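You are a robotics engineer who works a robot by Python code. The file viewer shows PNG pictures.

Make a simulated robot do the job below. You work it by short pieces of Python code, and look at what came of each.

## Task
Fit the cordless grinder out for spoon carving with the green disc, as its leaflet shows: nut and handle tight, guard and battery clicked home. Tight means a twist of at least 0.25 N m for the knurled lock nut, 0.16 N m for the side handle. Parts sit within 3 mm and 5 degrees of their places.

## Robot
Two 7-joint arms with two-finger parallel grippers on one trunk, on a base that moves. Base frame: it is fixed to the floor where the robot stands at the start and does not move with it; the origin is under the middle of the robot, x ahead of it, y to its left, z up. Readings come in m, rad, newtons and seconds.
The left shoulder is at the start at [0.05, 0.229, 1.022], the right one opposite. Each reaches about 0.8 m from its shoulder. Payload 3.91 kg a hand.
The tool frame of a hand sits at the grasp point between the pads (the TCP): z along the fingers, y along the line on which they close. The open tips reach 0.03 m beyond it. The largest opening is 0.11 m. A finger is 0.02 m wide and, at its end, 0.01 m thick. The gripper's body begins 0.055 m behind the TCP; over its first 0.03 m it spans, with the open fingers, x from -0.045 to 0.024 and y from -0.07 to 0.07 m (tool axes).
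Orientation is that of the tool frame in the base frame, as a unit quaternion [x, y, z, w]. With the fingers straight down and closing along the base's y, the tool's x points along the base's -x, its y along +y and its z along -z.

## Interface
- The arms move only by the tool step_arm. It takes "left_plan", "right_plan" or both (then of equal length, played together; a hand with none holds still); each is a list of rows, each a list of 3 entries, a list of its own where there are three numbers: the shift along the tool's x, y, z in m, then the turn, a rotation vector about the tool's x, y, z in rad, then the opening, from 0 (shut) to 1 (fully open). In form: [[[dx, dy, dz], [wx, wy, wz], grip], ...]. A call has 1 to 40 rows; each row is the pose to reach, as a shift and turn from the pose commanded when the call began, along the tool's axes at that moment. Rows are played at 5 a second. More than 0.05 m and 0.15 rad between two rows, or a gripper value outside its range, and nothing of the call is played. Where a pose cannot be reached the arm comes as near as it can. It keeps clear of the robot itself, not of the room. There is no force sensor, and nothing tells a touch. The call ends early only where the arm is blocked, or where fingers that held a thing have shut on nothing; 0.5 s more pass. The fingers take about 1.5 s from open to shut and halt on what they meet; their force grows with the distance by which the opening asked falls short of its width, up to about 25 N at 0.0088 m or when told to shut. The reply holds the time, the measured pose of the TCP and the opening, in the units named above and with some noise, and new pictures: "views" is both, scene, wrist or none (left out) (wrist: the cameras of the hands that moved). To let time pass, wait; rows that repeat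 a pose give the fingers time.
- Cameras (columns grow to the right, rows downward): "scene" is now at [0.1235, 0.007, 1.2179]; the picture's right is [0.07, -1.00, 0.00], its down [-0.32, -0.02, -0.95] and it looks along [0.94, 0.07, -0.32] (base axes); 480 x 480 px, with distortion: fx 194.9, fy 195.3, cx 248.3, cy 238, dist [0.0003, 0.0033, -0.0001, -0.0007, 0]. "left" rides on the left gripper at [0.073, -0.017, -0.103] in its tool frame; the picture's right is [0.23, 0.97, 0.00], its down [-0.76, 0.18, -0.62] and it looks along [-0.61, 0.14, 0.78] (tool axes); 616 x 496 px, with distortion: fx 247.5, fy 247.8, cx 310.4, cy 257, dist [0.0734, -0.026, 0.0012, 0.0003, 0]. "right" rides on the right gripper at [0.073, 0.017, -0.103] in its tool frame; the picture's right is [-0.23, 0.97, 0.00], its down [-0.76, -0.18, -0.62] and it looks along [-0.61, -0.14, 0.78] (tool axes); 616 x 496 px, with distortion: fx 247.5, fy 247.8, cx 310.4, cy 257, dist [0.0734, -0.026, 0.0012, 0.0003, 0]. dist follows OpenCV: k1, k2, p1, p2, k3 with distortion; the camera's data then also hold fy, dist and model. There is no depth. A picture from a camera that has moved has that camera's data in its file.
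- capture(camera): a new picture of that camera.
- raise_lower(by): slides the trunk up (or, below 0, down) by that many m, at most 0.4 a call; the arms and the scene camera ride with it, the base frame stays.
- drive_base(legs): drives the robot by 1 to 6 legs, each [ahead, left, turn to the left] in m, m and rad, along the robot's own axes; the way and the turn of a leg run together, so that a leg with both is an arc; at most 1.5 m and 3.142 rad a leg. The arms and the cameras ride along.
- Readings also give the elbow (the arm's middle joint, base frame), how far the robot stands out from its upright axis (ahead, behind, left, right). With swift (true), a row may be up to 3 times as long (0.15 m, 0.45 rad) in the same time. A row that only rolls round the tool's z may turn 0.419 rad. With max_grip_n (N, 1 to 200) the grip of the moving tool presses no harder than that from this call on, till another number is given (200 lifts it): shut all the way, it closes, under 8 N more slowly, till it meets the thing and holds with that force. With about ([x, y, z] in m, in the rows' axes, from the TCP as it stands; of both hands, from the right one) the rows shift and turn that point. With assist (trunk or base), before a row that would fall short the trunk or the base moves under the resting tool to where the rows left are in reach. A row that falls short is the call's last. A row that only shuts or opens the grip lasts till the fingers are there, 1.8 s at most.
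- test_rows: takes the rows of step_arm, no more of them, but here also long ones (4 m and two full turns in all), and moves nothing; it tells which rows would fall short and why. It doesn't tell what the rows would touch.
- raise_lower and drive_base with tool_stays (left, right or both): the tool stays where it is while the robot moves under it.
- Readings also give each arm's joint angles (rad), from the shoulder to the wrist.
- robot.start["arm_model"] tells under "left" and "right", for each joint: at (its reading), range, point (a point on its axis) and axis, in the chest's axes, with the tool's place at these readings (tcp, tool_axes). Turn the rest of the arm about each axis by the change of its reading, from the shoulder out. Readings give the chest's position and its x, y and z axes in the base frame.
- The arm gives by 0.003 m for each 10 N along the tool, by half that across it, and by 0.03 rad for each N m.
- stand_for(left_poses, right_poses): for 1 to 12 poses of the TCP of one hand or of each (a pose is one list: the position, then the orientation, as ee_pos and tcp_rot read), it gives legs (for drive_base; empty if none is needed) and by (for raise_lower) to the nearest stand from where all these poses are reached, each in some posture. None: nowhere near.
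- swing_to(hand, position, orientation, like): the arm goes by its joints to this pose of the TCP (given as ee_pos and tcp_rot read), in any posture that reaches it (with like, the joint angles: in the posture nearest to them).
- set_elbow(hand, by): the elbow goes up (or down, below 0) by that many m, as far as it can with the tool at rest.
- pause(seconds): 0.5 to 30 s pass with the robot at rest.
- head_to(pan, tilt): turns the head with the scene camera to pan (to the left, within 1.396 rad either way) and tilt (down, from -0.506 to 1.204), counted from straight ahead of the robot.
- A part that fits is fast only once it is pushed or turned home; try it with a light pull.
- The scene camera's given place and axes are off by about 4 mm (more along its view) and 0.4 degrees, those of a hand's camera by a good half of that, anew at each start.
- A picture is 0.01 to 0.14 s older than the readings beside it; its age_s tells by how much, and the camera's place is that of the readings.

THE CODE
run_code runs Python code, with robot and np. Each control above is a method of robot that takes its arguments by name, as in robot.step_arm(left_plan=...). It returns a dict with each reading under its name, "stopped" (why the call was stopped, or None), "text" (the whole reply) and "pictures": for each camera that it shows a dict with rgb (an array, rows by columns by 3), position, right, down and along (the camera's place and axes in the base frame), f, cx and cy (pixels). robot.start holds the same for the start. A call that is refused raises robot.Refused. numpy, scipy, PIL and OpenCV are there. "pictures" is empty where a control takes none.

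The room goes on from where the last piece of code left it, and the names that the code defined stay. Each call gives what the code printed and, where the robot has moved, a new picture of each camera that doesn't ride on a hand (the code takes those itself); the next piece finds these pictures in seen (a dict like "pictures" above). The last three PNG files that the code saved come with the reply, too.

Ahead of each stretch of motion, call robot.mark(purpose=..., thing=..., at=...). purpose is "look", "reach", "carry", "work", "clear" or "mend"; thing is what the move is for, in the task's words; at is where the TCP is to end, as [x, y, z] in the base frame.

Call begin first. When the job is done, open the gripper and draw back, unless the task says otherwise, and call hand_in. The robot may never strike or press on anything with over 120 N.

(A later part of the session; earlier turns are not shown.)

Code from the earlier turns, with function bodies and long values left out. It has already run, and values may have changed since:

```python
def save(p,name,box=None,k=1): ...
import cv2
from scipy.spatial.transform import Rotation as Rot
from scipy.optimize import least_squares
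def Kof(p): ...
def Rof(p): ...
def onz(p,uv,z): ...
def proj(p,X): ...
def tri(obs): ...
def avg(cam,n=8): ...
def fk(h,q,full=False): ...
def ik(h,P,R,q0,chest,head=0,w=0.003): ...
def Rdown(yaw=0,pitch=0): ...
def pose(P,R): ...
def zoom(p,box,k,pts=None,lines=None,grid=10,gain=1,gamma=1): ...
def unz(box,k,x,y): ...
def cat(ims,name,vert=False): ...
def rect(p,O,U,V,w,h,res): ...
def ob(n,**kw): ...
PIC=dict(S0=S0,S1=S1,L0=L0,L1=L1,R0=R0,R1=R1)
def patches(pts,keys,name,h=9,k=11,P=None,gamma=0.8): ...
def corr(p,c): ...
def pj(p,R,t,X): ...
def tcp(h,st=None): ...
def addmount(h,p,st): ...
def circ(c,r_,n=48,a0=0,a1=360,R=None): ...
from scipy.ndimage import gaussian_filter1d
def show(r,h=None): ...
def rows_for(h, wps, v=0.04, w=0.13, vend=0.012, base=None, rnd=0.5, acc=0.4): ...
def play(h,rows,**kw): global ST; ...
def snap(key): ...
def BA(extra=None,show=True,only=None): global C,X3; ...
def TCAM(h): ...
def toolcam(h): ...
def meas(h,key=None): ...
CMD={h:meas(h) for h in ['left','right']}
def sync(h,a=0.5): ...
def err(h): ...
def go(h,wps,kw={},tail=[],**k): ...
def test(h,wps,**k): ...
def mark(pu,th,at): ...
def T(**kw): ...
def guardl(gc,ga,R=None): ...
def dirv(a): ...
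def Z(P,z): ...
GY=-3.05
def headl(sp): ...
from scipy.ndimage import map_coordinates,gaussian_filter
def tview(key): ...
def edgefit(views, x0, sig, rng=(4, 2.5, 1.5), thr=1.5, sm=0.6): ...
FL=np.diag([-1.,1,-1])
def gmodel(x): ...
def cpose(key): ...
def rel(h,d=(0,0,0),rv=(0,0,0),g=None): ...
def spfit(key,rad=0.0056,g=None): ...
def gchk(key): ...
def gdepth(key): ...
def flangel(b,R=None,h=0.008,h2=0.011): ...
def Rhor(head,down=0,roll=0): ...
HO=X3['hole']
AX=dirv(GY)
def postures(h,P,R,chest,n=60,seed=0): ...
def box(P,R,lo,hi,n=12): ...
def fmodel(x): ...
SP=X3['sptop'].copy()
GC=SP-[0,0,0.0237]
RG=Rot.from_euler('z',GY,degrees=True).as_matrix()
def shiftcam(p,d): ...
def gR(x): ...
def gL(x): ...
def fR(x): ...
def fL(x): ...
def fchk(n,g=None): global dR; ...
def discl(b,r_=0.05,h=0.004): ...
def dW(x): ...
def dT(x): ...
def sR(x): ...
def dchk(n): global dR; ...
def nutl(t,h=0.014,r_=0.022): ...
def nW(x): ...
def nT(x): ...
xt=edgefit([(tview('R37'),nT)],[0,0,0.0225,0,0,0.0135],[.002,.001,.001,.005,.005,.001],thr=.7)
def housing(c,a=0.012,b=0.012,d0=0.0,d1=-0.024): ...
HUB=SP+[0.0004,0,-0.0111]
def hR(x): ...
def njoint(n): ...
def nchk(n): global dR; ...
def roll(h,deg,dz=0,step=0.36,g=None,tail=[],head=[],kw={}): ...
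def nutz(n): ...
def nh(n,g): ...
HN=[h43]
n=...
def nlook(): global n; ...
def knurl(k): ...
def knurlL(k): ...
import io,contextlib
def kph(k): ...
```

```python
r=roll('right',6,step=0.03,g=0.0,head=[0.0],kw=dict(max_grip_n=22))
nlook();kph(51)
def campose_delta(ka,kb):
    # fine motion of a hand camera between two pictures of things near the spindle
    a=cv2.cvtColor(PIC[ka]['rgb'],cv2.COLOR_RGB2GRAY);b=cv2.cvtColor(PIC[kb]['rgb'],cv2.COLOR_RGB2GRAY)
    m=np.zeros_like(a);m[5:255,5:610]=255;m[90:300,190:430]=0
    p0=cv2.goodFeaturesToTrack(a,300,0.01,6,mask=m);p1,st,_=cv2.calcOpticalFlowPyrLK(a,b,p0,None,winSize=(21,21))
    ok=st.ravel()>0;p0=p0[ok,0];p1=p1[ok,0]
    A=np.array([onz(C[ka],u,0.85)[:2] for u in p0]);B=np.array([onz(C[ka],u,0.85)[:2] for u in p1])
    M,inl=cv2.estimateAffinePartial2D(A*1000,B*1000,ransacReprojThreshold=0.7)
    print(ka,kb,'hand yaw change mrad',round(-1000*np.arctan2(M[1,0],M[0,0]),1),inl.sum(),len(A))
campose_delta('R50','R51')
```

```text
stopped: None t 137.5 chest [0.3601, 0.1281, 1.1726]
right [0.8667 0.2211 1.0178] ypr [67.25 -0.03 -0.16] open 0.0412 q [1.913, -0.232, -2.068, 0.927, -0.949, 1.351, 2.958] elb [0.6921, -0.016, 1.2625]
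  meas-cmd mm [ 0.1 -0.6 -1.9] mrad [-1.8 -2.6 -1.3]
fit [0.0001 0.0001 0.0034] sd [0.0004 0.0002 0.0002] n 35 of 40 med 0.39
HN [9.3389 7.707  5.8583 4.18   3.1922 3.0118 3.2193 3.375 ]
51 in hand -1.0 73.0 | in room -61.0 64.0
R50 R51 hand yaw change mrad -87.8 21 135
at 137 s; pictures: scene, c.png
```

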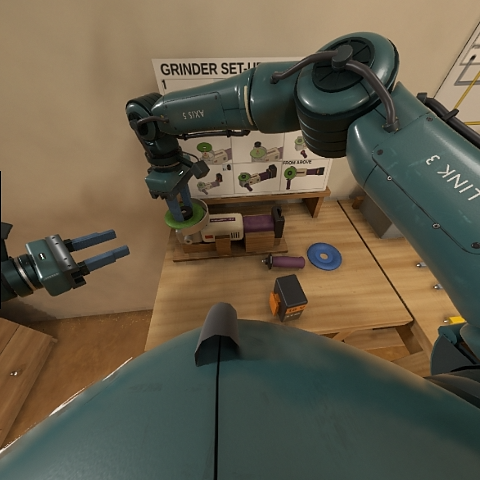

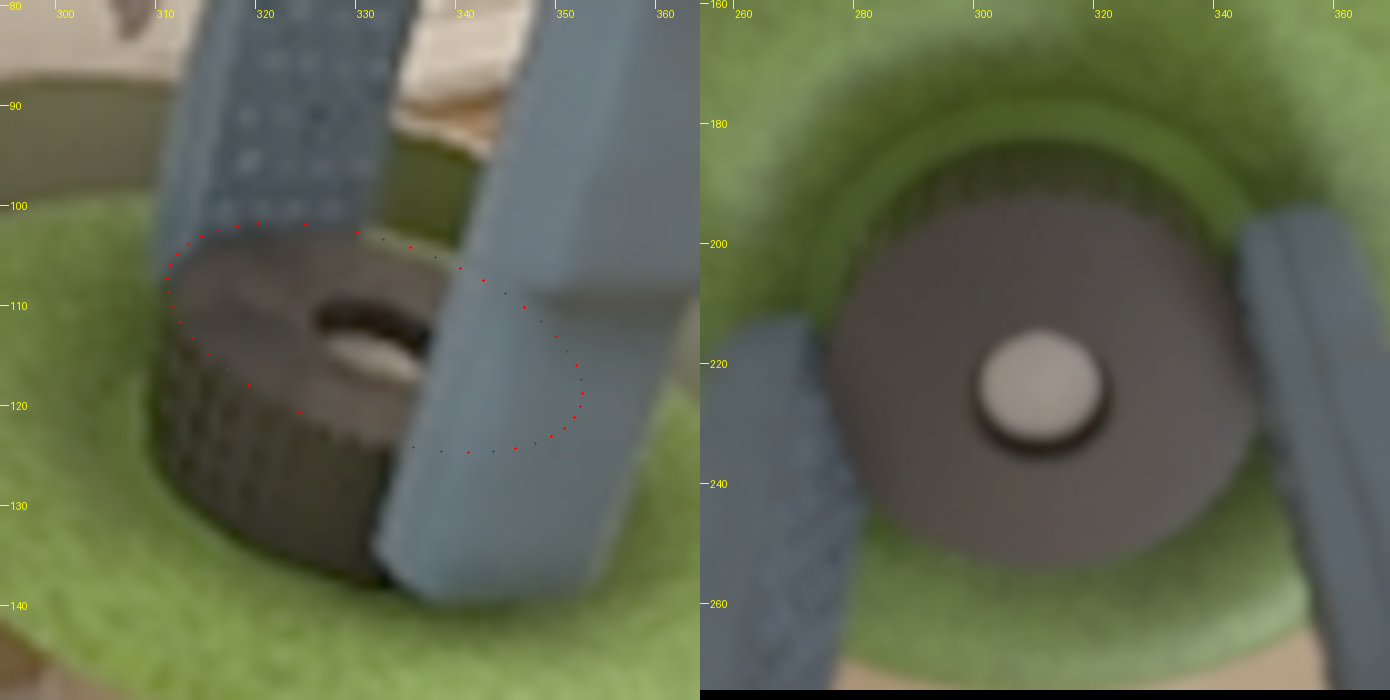

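```python
mark('clear','lock nut',Z(SP,1.06))
r=go('right',[],tail=[0.5])
nlook();kph(52)
def finedelta(ka,kb):
    # photometric fit on the disc's rim, the guard's top and the table
    A=gaussian_filter(PIC[ka]['rgb'].astype(float).mean(2),1);B=gaussian_filter(PIC[kb]['rgb'].astype(float).mean(2),1)
    A-=gaussian_filter(A,6);B-=gaussian_filter(B,6);c=C[ka]
    X=np.concatenate([circ(GC+[0,0,.025],r_,400,178,362,R=RG) for r_ in np.arange(.056,.064,.0005)]+[circ(HUB+[0,0,.003*(r_-.025)/.025],r_,400) for r_ in np.arange(.036,.05,.0005)])
    uv=proj(c,X);m=((uv[:,1]<185)|((uv[:,0]<235)&(uv[:,1]<255)))&(uv[:,1]<255);X=X[m];uv=uv[m];a=map_coordinates(A,uv.T[::-1],order=3)
    def f(x):
        Y=(X-SP)@Rot.from_rotvec([0,0,-x[3]]).as_matrix().T+SP-x[:3];return map_coordinates(B,proj(c,Y).T[::-1],order=3)-a
    print(ka,kb,'hand moved mm, mrad',np.round(least_squares(f,np.zeros(4),x_scale=1e-3,diff_step=None,loss='soft_l1').x*1000,2))
finedelta('R51','R52')
```

```text
stopped: None t 138.0 chest [0.3597, 0.128, 1.1726]
right [0.867  0.2212 1.0201] ypr [67.25 -0.03 -0.16] open 0.0554 q [1.915, -0.23, -2.068, 0.93, -0.949, 1.351, 2.96] elb [0.6921, -0.016, 1.2625]
  meas-cmd mm [-0.3 -0.5 -0.2] mrad [-1.4 -2.4 -1.7]
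fit [-0.0005 -0.      0.0032] sd [0.0002 0.0002 0.0002] n 31 of 40 med 0.5
HN [9.3389 7.707  5.8583 4.18   3.1922 3.0118 3.2193 3.375  3.2452]
52 in hand 15.0 86.0 | in room -70.0 57.0
R51 R52 hand moved mm, mrad [ 0.05 -0.5   0.89 -5.  ]
at 138 s; pictures: scene, c.png
```

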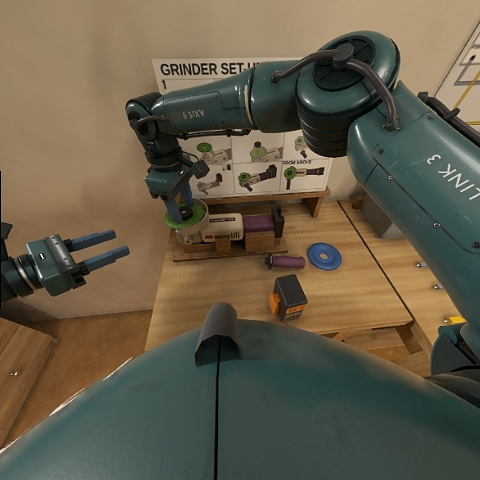

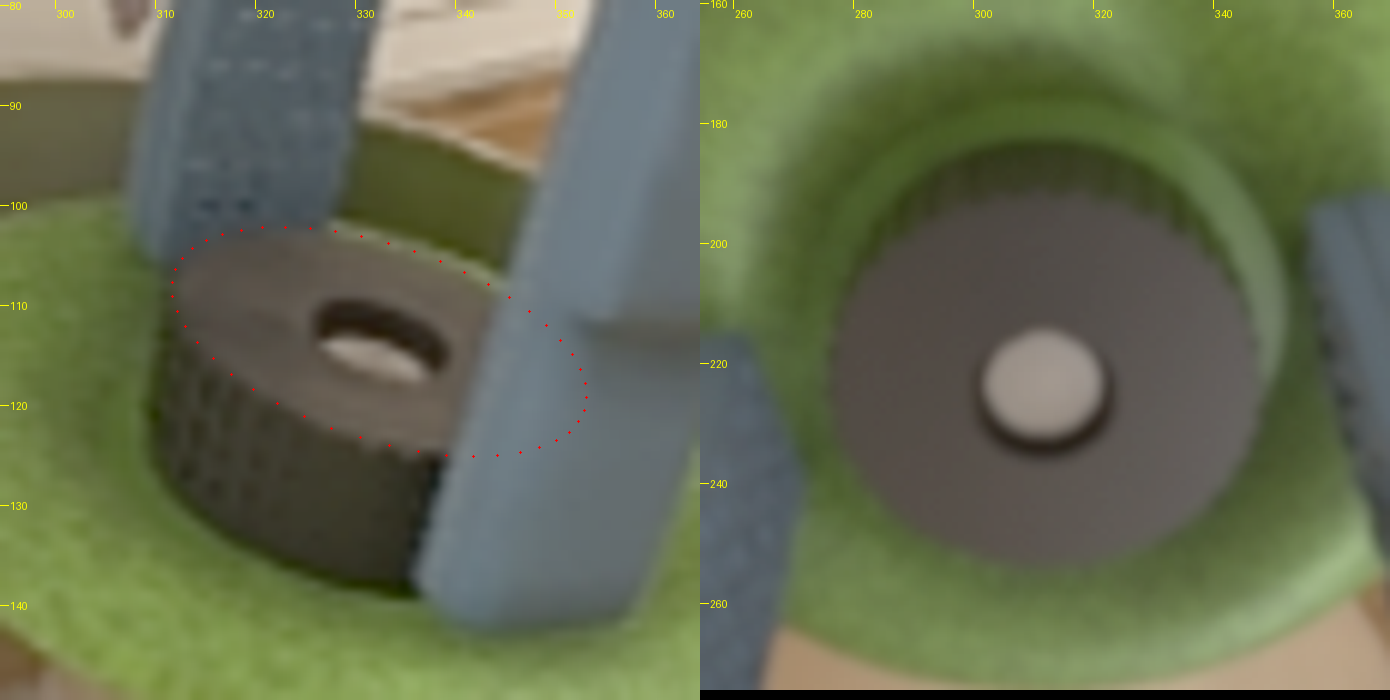

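```python
mark('work','lock nut',Z(SP,1.0195))
r=roll('right',-60,dz=-0.0012,g=0.48)
r=roll('right',50.6,step=0.3,g=0.0,head=[0.0],kw=dict(max_grip_n=200))
nlook();kph(53)
mark('clear','lock nut',Z(SP,1.06))
r=go('right',[],tail=[0.45])
nlook();kph(54);finedelta('R53','R54')
```

```text
stopped: None t 139.2 chest [0.3598, 0.1281, 1.1726]
right [0.8661 0.2206 1.0197] ypr [127.43   0.05   0.1 ] open 0.0519 q [1.855, -0.204, -1.951, 0.929, -1.079, 1.407, 1.944] elb [0.6951, -0.0254, 1.2474]
  meas-cmd mm [-0.6 -0.4 -1.2] mrad [-1.2  0.7  1. ]
stopped: None t 141.0 chest [0.3598, 0.1281, 1.1726]
right [0.8666 0.2201 1.0196] ypr [76.93  0.09  0.07] open 0.0408 q [1.895, -0.222, -2.033, 0.929, -0.988, 1.368, 2.801] elb [0.6925, -0.0204, 1.2589]
  meas-cmd mm [ 0.7 -1.  -1.8] mrad [-1.2  0.8  2.7]
fit [-0.0002  0.0001  0.0033] sd [0.0004 0.0003 0.0002] n 29 of 40 med 0.26
HN [9.3389 7.707  5.8583 4.18   3.1922 3.0118 3.2193 3.375  3.2452 3.2882]
53 in hand -14.0 99.0 | in room -52.0 53.0
stopped: None t 141.6 chest [0.3597, 0.1281, 1.1726]
right [0.8677 0.2203 1.0184] ypr [76.35  0.16 -0.02] open 0.0497 q [1.895, -0.222, -2.033, 0.929, -0.986, 1.368, 2.808] elb [0.6925, -0.0204, 1.2589]
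  meas-cmd mm [ 0.8 -1.4 -2.4] mrad [-1.9  0.8 -7.3]
fit [-0.0004 -0.      0.0033] sd [0.0002 0.0002 0.0002] n 28 of 40 med 0.34
HN [9.3389 7.707  5.8583 4.18   3.1922 3.0118 3.2193 3.375  3.2452 3.2882 3.2662]
54 in hand -7.0 87.0 | in room -51.0 63.0
R53 R54 hand moved mm, mrad [ 0.01 -0.08 -0.12 -6.68]
at 142 s; pictures: scene, c.png
```

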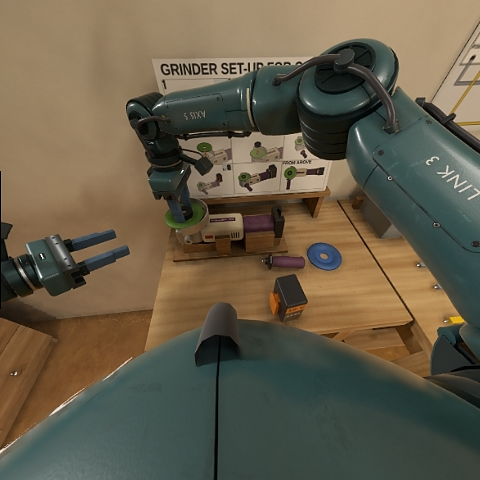

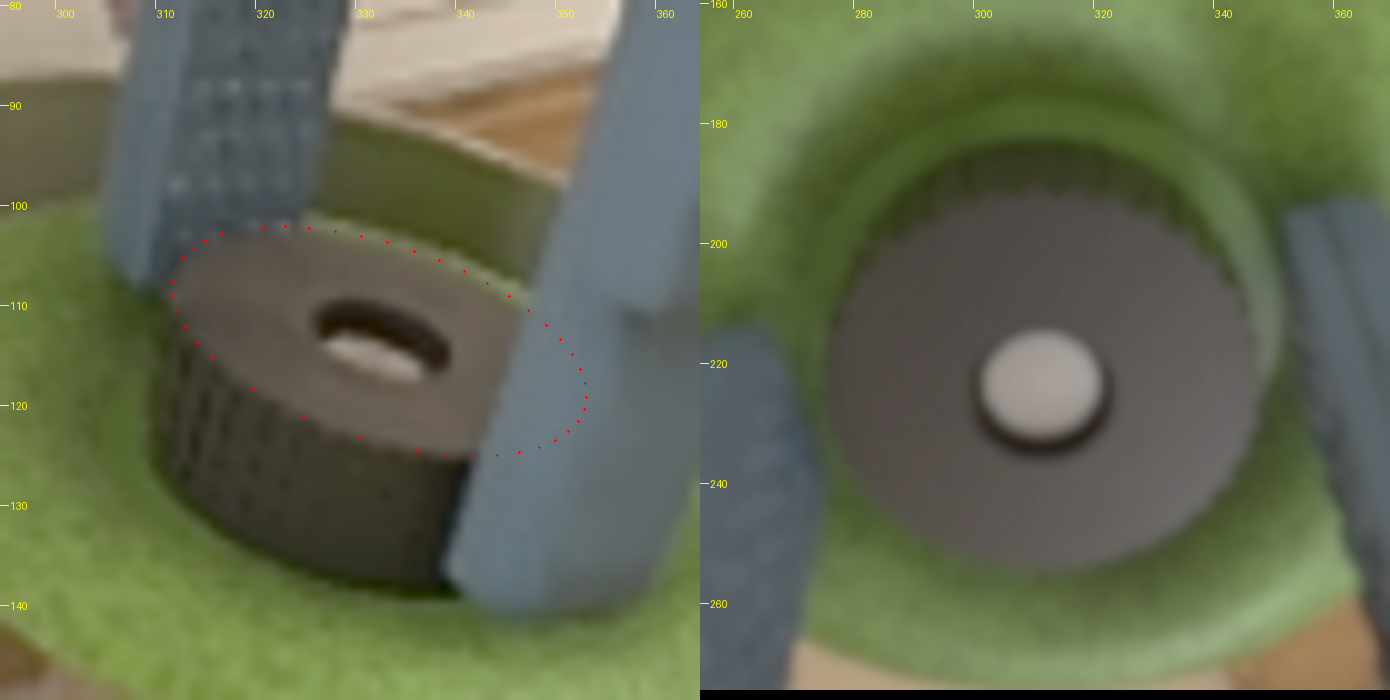

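```python
tip=T(L5=(368.7,119.3),L7=(391,143),L18=(425,193),L6=(388,147.5))
end=T(R35=(502,158),R4=(284.5,178),S35=(304.3,262.5))
ax=(tip-end)/np.linalg.norm(tip-end);print(ax,np.linalg.norm(tip-end))
def frame(ax):
    ax=ax/np.linalg.norm(ax);y=np.cross([0,0,1.],ax);y/=np.linalg.norm(y);return np.c_[y,np.cross(ax,y),ax]
PROF=[(0,.004),(.009,.004),(.009,.0095),(.016,.0095),(.016,.026),(.02,.026),(.02,.014),(.06,.0155),(.095,.0135),(.103,.016),(.11,.014)]
def handl(tip,ax,prof=None): return [circ(tip-ax*d,r_,24,R=frame(ax)) for d,r_ in (prof or PROF)]
ls=handl(tip,ax)
zoom(C['L5'],(350,10,616,170),5.5,lines=ls,gamma=.6,grid=20).save('a.png')
cat([zoom(C['R4'],(275,150,365,205),9,lines=ls,gamma=.6),zoom(C['R35'],(450,0,616,180),3,lines=ls,gamma=.6,grid=20)],'b.png')
cat([zoom(C['L18'],(405,160,470,210),11,lines=ls,gamma=.6),zoom(C['S35'],(255,248,310,276),14,lines=ls,gamma=.6)],'c.png')
```

```text
[0.7666 0.0308 0.8758] [1.3, 1.2, 0.5, 0.7]
[ 0.747  -0.0844  0.8679] [7.9, 0.8, 0.9]
[0.167  0.9837 0.0673] 0.11715001068925347
at 142 s; pictures: a.png, b.png, c.png
```

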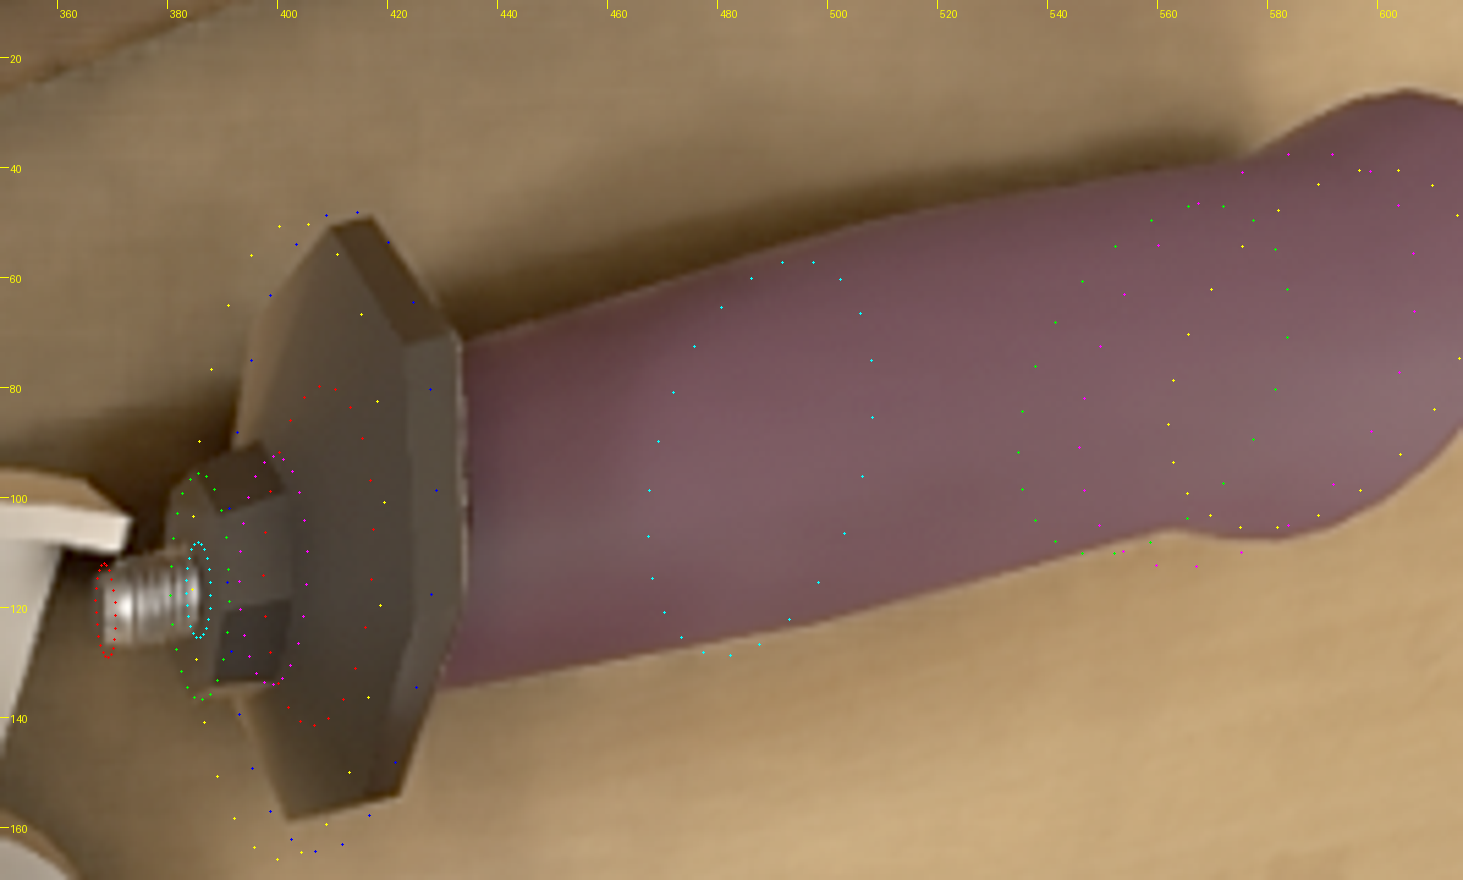

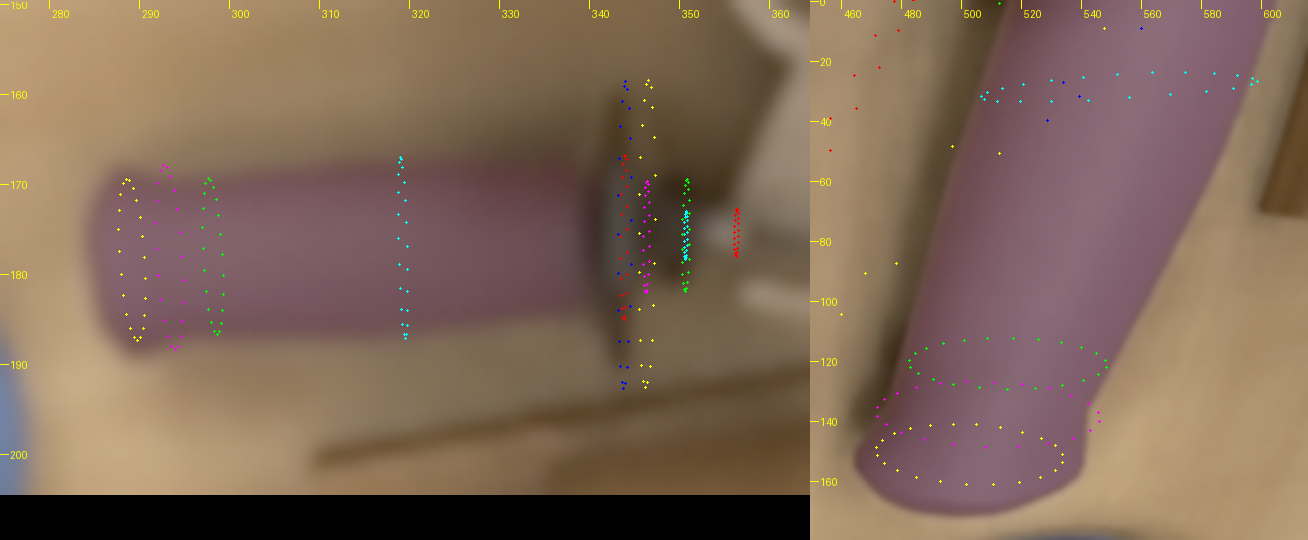

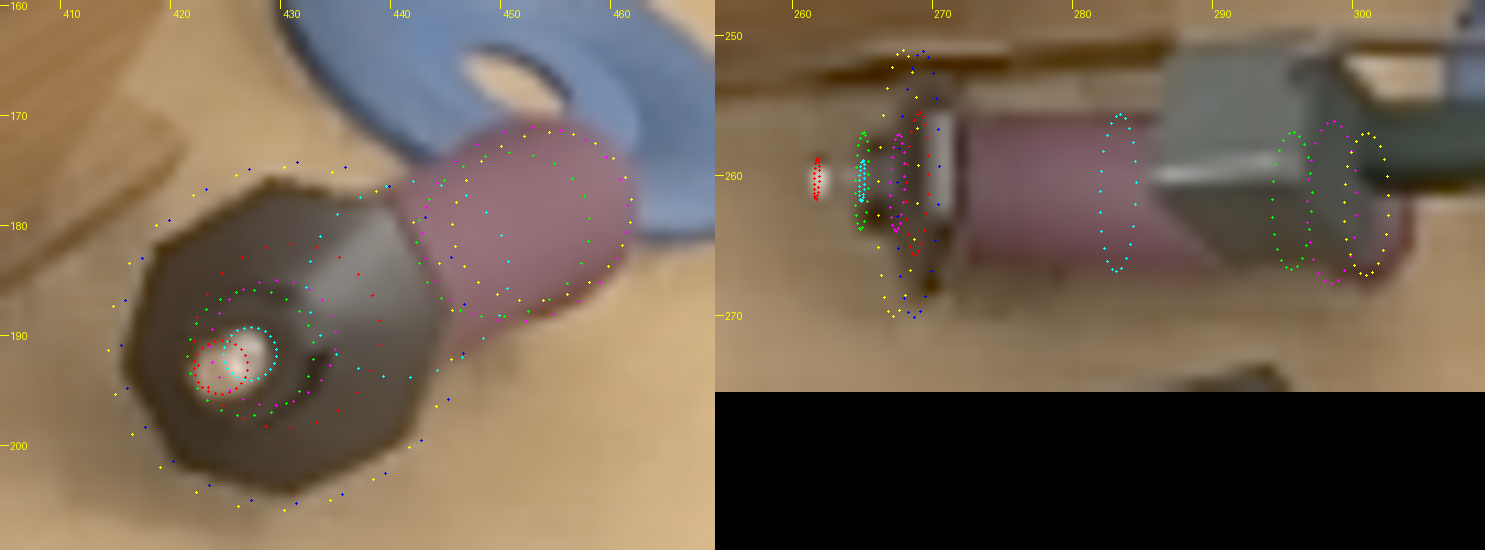

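```python
DK=np.array([.026,.045,.062,.08,.098])
def sil(cam,tip,ax,ds,rs):
    o=[]
    for sgn in (1,-1):
        c=tip-ax*ds[:,None];v=cam['position']-c;v-=np.outer(v@ax,ax);D=np.linalg.norm(v,axis=1)[:,None];v/=D;nn=np.cross(ax,v);k=rs[:,None]/D
        o.append(c+rs[:,None]*(v*k+sgn*nn*np.sqrt(1-k*k)))
    return o
def axof(h,t): return np.array([np.cos(h)*np.cos(t),np.sin(h)*np.cos(t),np.sin(t)])
def hv(cam,d0,d1,stud=False):
    def fn(x):
        ds=np.linspace(d0,d1,24);a=axof(x[3],x[4]);o=sil(cam,x[:3],a,ds,np.interp(ds,DK,x[5:10]))
        if stud: o+=sil(cam,x[:3],a,np.linspace(.002,.007,5),np.full(5,.0039))
        return o
    return (cam,fn)
V_=[hv(C['L5'],.036,.096,True),hv(C['L7'],.04,.075,True),hv(C['R35'],.056,.097),hv(C['R4'],.03,.096),hv(C['S25'],.03,.096),hv(C['L18'],.075,.096)]
xh=edgefit(V_,np.r_[tip,np.radians(81.5),0.075,.0142,.015,.0153,.0145,.0135],[.0007,.0003,.0007,.02,.02]+[.001]*5,thr=1,rng=(5,3,2))
tip=xh[:3];ax=axof(*xh[3:5]);RK=xh[5:];print(np.degrees(xh[3:5]))
zoom(C['L5'],(350,10,616,170),5.5,lines=V_[0][1](xh),gamma=.6,grid=20).save('a.png')
zt=np.array([0,0,-1.]);zt-=ax*(zt@ax);zt/=np.linalg.norm(zt);Rh=np.c_[ax,np.cross(zt,ax),zt]
Rh=Rot.from_rotvec(-ax*np.radians(8)).as_matrix()@Rh;print(Rh)
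hp=tip-ax*0.048-Rh[:,2]*0.021;print(hp)
w=[rel('right',[0,0,0.045]),([0.79,0.12,1.06],Rdown(165),None),(hp-Rh[:,2]*0.12,Rh,0.5),(hp-Rh[:,2]*0.04,None,None)]
Rpl=Rdown(GY-180);pp=HO-AX*0.06+[0,0,0.021]
test('right',w+[(hp,None,None),(hp+[-0.02,0.02,0.08],None,None),(pp-AX*.02+[0,0,.02],Rpl,None),(pp,None,None)],v=.08,w=.25)
```

```text
fit [0.7658 0.0308 0.875  1.4237 0.0847 0.014  0.0148 0.0158 0.0156 0.0148] sd [0.0001 0.0003 0.0003 0.0015 0.0035 0.0004 0.0001 0.0001 0.0001 0.0001] n 277 of 308 med 0.3
[81.5723  4.855 ]
[[ 0.146   0.9778  0.15  ]
 [ 0.9857 -0.1568  0.0625]
 [ 0.0846  0.1387 -0.9867]]
[ 0.7556 -0.0178  0.8916]
25 rows: right hand would fall short: row 15, 16, 17, 18 (row 15: joint 3, 7 at its end (1 is at the shoulder); short by 0.025 m and 2.897 rad; another posture of the arm reaches the last pose; with assist the robot looks for a place from which the rows are in reach)
at 142 s; pictures: scene, a.png
```

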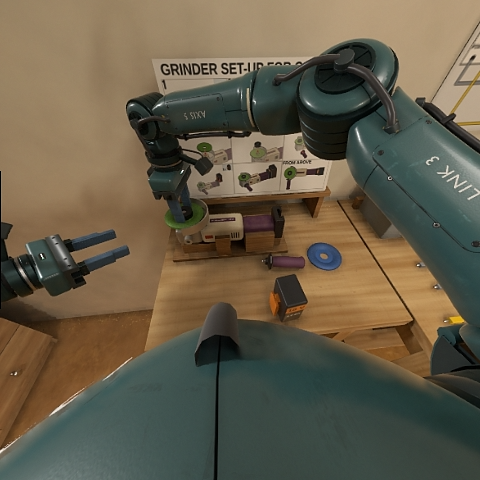

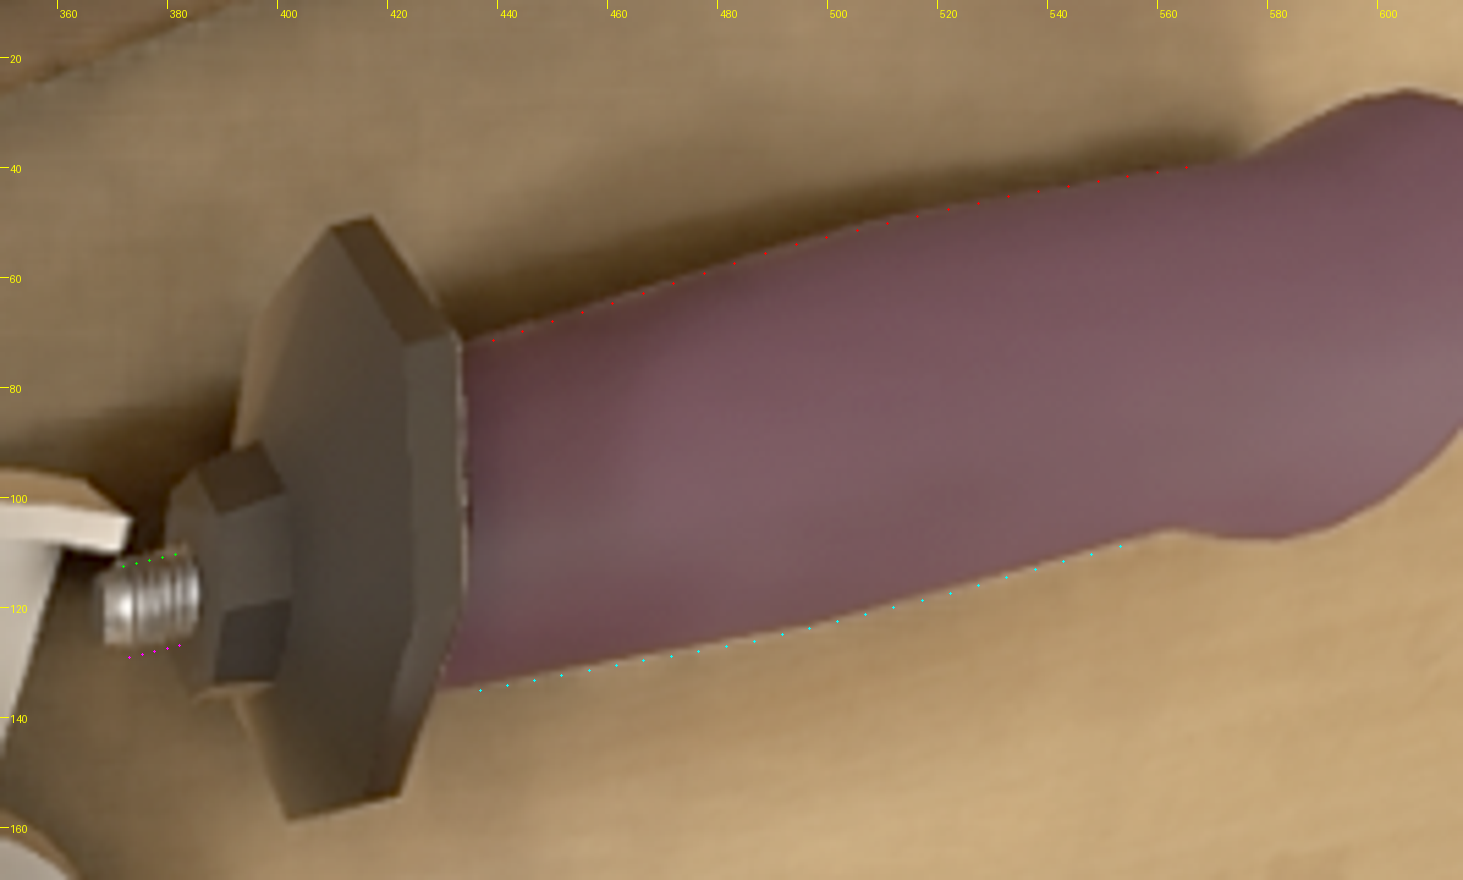

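```python
_rows_for=rows_for
def rows_for(*a,**k):
    rows=_rows_for(*a,**k);prev=np.zeros(3)
    for row in rows:
        v=np.array(row[1]);m=np.linalg.norm(v)
        if m>1e-6:
            v=min([v*(m+2*np.pi*j)/m for j in (-1,0,1)],key=lambda u:np.linalg.norm(u-prev))
        row[1]=v.tolist();prev=v
    return rows
test('right',w+[(hp,None,None),(hp+[-0.02,0.02,0.08],None,None),(pp-AX*.02+[0,0,.02],Rpl,None),(pp,None,None)],v=.08,w=.25)
t=robot.test_rows(right_plan=rows_for('right',w,base=CMD['right']))['text'];print(t)
if 'every row' in t:
    mark('reach','side handle',hp)
    r=go('right',w,v=0.035)
    snap('R55');snap('L55');snap('S55')
    V_=[hv(C['R55'],.036,.08,True)]
    zoom(C['R55'],(130,60,616,340),3,lines=V_[0][1](xh),gamma=.7,grid=20).save('a.png')
    Pr,Rr=meas('right')
    zoom(C['L55'],(260,0,580,260),4,lines=[box(hp,Rh,[-.024,-.054,-.085],[.024,.054,-.055])],gamma=.8,grid=20).save('b.png')
```

```text
25 rows: every row is in reach
every row is in reach
stopped: None t 148.2 chest [0.3597, 0.1281, 1.1732]
right [ 0.7514 -0.0219  0.9278] ypr [-98.71   4.76   7.86] open 0.0528 q [1.759, 0.768, -1.988, 2.14, -1.751, 1.168, -0.024] elb [0.6377, -0.308, 1.2088]
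  meas-cmd mm [ 1.3 -1.6 -2.6] mrad [-0.9  3.3 -5.6]
at 148 s; pictures: scene, a.png, b.png
```

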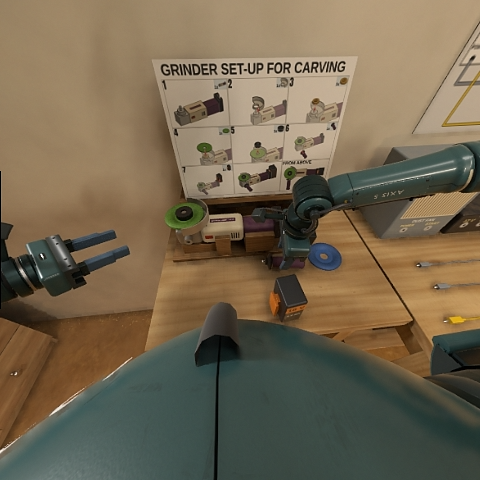

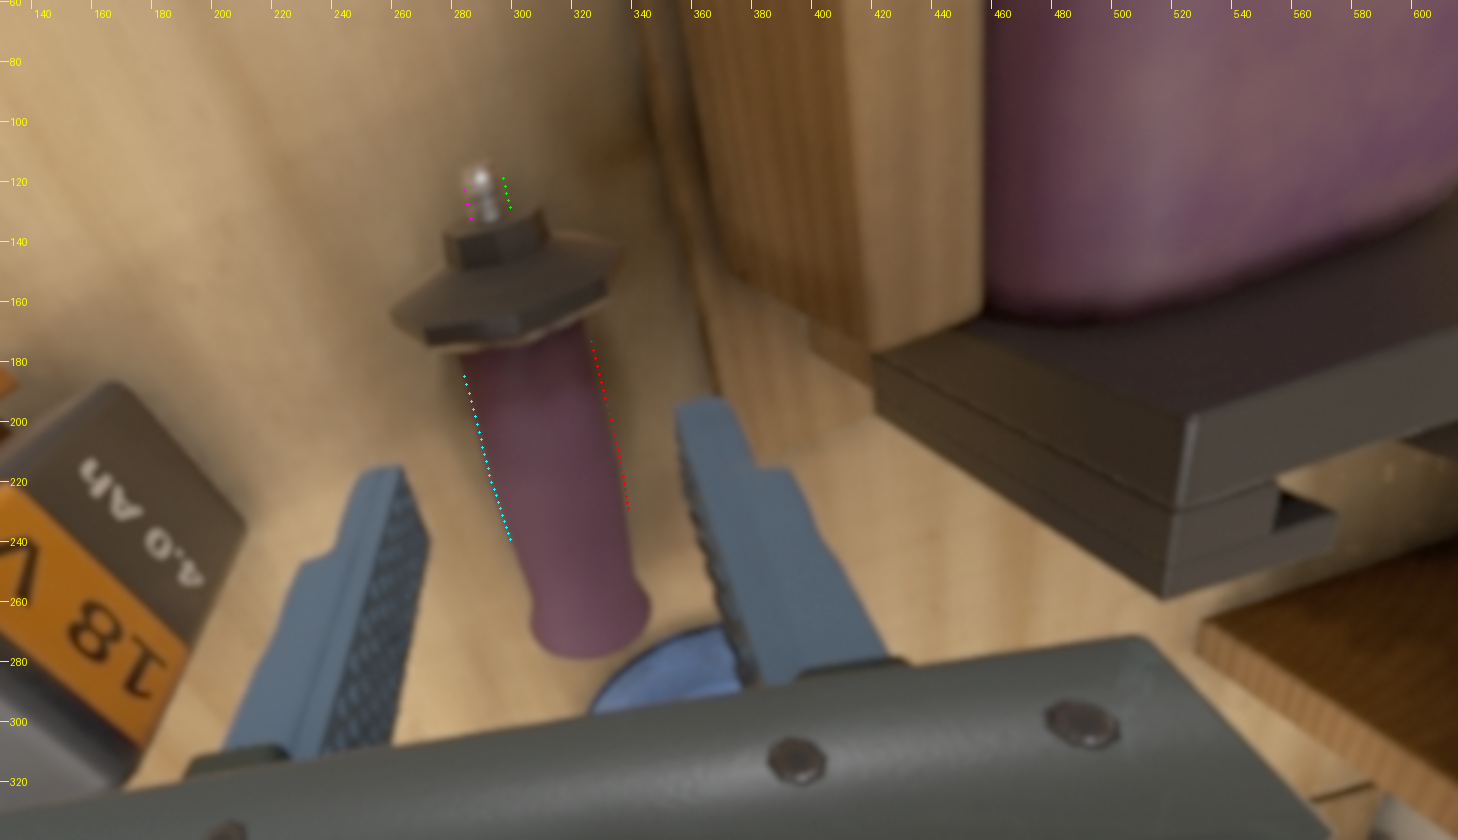

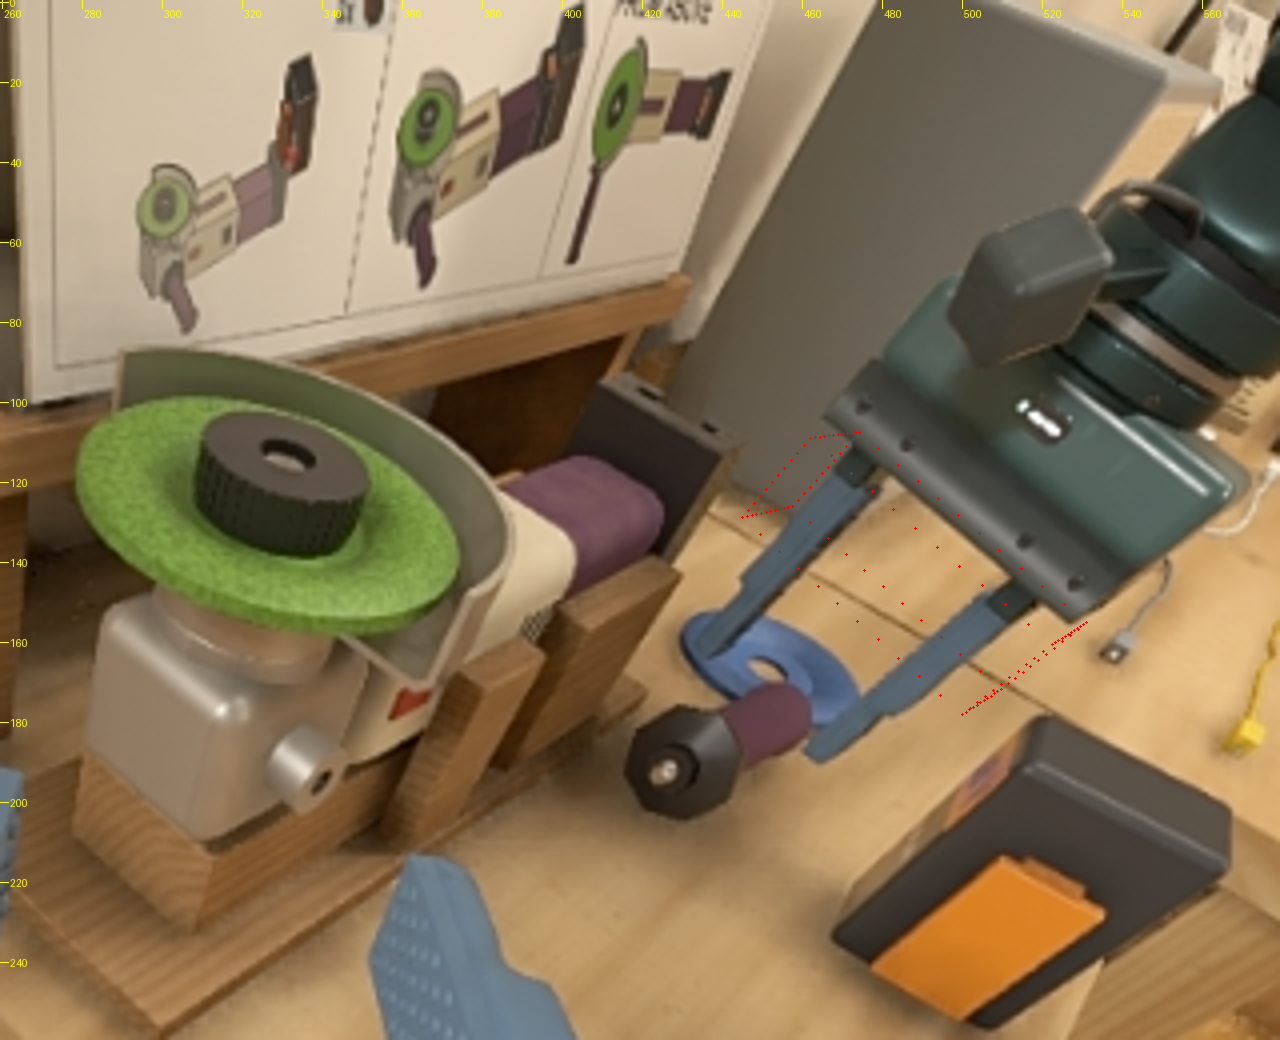

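```python
x=edgefit([hv(C['R55'],.036,.096,True)],xh,[.002,.0005,.0005,.01,.002]+[.0001]*5,thr=1)
sync('right',0.9)
hp2=x[:3]-axof(*x[3:5])*0.048-Rh[:,2]*0.021;print(hp2-hp)
r=go('right',[(hp2,Rh,None)],v=0.015,vend=0.006,tail=[0.0],kw=dict(max_grip_n=7))
snap('R56')
tv=tview('R56')
def hT(x):
    a=np.array([1,x[3],x[4]]);a/=np.linalg.norm(a);ds=np.linspace(.066,.096,16);ds2=np.linspace(.036,.05,6)
    return sil(tv,x[:3],a,ds,np.interp(ds,DK,RK))+sil(tv,x[:3],a,np.linspace(.002,.007,6),np.full(6,.0039))
xg=edgefit([(tv,hT)],[0.048,0,0.021,0,0],[.001,.001,.001,.01,.01],thr=1)
zoom(tv,(200,60,430,320),4.5,lines=hT(xg)+[circ(xg[:3],.0039,16,R=frame(np.array([1.,0,0])))],gamma=.7,grid=20).save('a.png')
```

```text
fit [0.7654 0.0308 0.8731 1.4226 0.0848 0.0139 0.0147 0.0159 0.0156 0.0148] sd [0.0002 0.0005 0.0009 0.0024 0.002  0.0001 0.0001 0.0001 0.0001 0.0001] n 53 of 58 med 0.12
[-0.0004 -0.     -0.0018]
stopped: None t 151.7 chest [0.3598, 0.1278, 1.171]
right [ 0.754  -0.0162  0.891 ] ypr [-98.28   4.67   8.28] open 0.0278 q [1.695, 0.719, -2.04, 2.096, -1.843, 1.103, 0.01] elb [0.6517, -0.2934, 1.1929]
  meas-cmd mm [-1.6  2.2  1.5] mrad [-3.  -3.4  1.9]
fit [ 0.048  -0.002   0.0293  0.0024  0.0016] sd [0.001  0.0002 0.0011 0.0024 0.01  ] n 40 of 44 med 0.25
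at 152 s; pictures: scene, a.png
```

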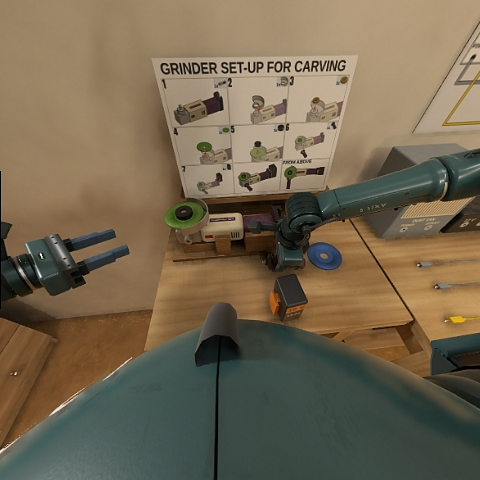

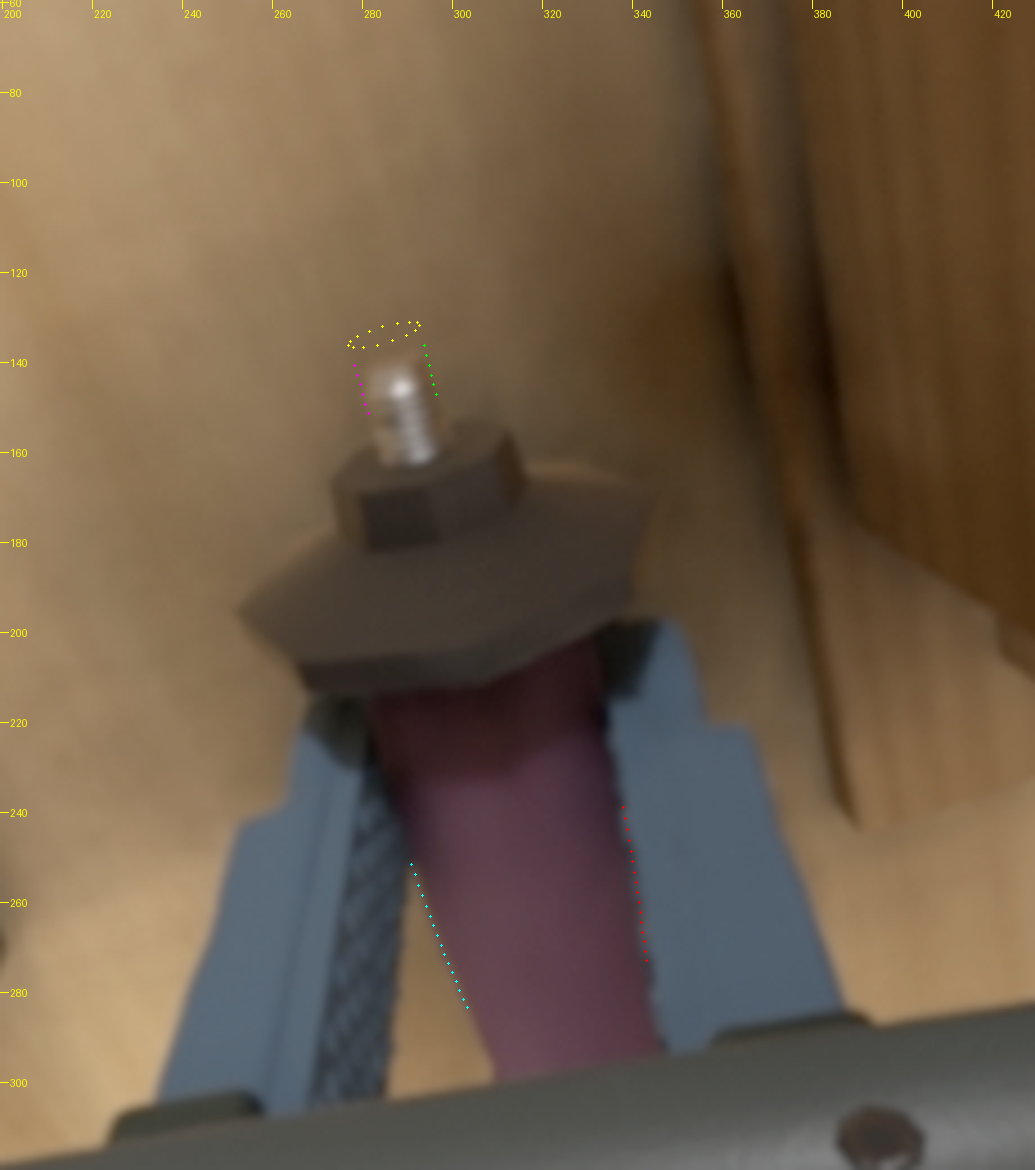

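```python
snap('L56');C['L56']=dict(nutz(56))
t56=T(R56=(286.8,142),L56=(424.7,193));Pc,Rc=cpose('R56');tt=Rc.T@(t56-Pc);print(tt)
cat([zoom(nutz(k),(400,150,480,215),9,gamma=.7) for k in (55,56)],'c.png')
if 0.017<tt[2]<0.026:
    pp=HO-AX*0.012-Rpl@np.array([tt[0],0,tt[2]]);print(pp)
    w=[rel('right',[-0.002,0.004,0.03]),([0.75,0.03,0.96],Rdown(-108),None),([0.745,0.125,0.96],Rdown(-155),None),(pp-AX*0.012+[0,-0.005,0.002],Rpl,None),(pp,None,None)]
    test('right',w)
    mark('carry','side handle',pp+AX*0.014)
    r=go('right',w,v=0.03,kw=dict(max_grip_n=20))
    snap('R57');snap('L57');snap('S57')
    Pc,Rc=cpose('R57');print(Pc+Rc@tt-HO)
    ls=[[HO-AX*d for d in np.arange(0,0.13,0.004)],circ(HO,.004,16,R=frame(AX)),[Pc+Rc@tt]]
    zoom(C['L57'],(310,150,500,300),7,lines=ls,gamma=.7,grid=20).save('a.png')
    zoom(C['R57'],(130,0,460,320),3.4,lines=ls+guardl(GC,GY-90)[2:4],gamma=.7,grid=20).save('b.png')
```

```text
[0.7642 0.0325 0.8769] [4.6, 1.3]
[0.0472 0.0013 0.0191]
[0.765  0.2242 0.9431]
16 rows: every row is in reach
stopped: None t 155.3 chest [0.3591, 0.1274, 1.1711]
right [0.7629 0.2257 0.9446] ypr [177.14   0.23   0.11] open 0.0274 q [1.731, -0.087, -1.871, 1.445, -1.368, 1.285, 1.518] elb [0.7132, -0.0613, 1.2165]
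  meas-cmd mm [-2.9  1.   1.6] mrad [-2.5 -4.1  3. ]
[-0.0157 -0.0001  0.0019]
at 155 s; pictures: scene, c.png, a.png, b.png
```

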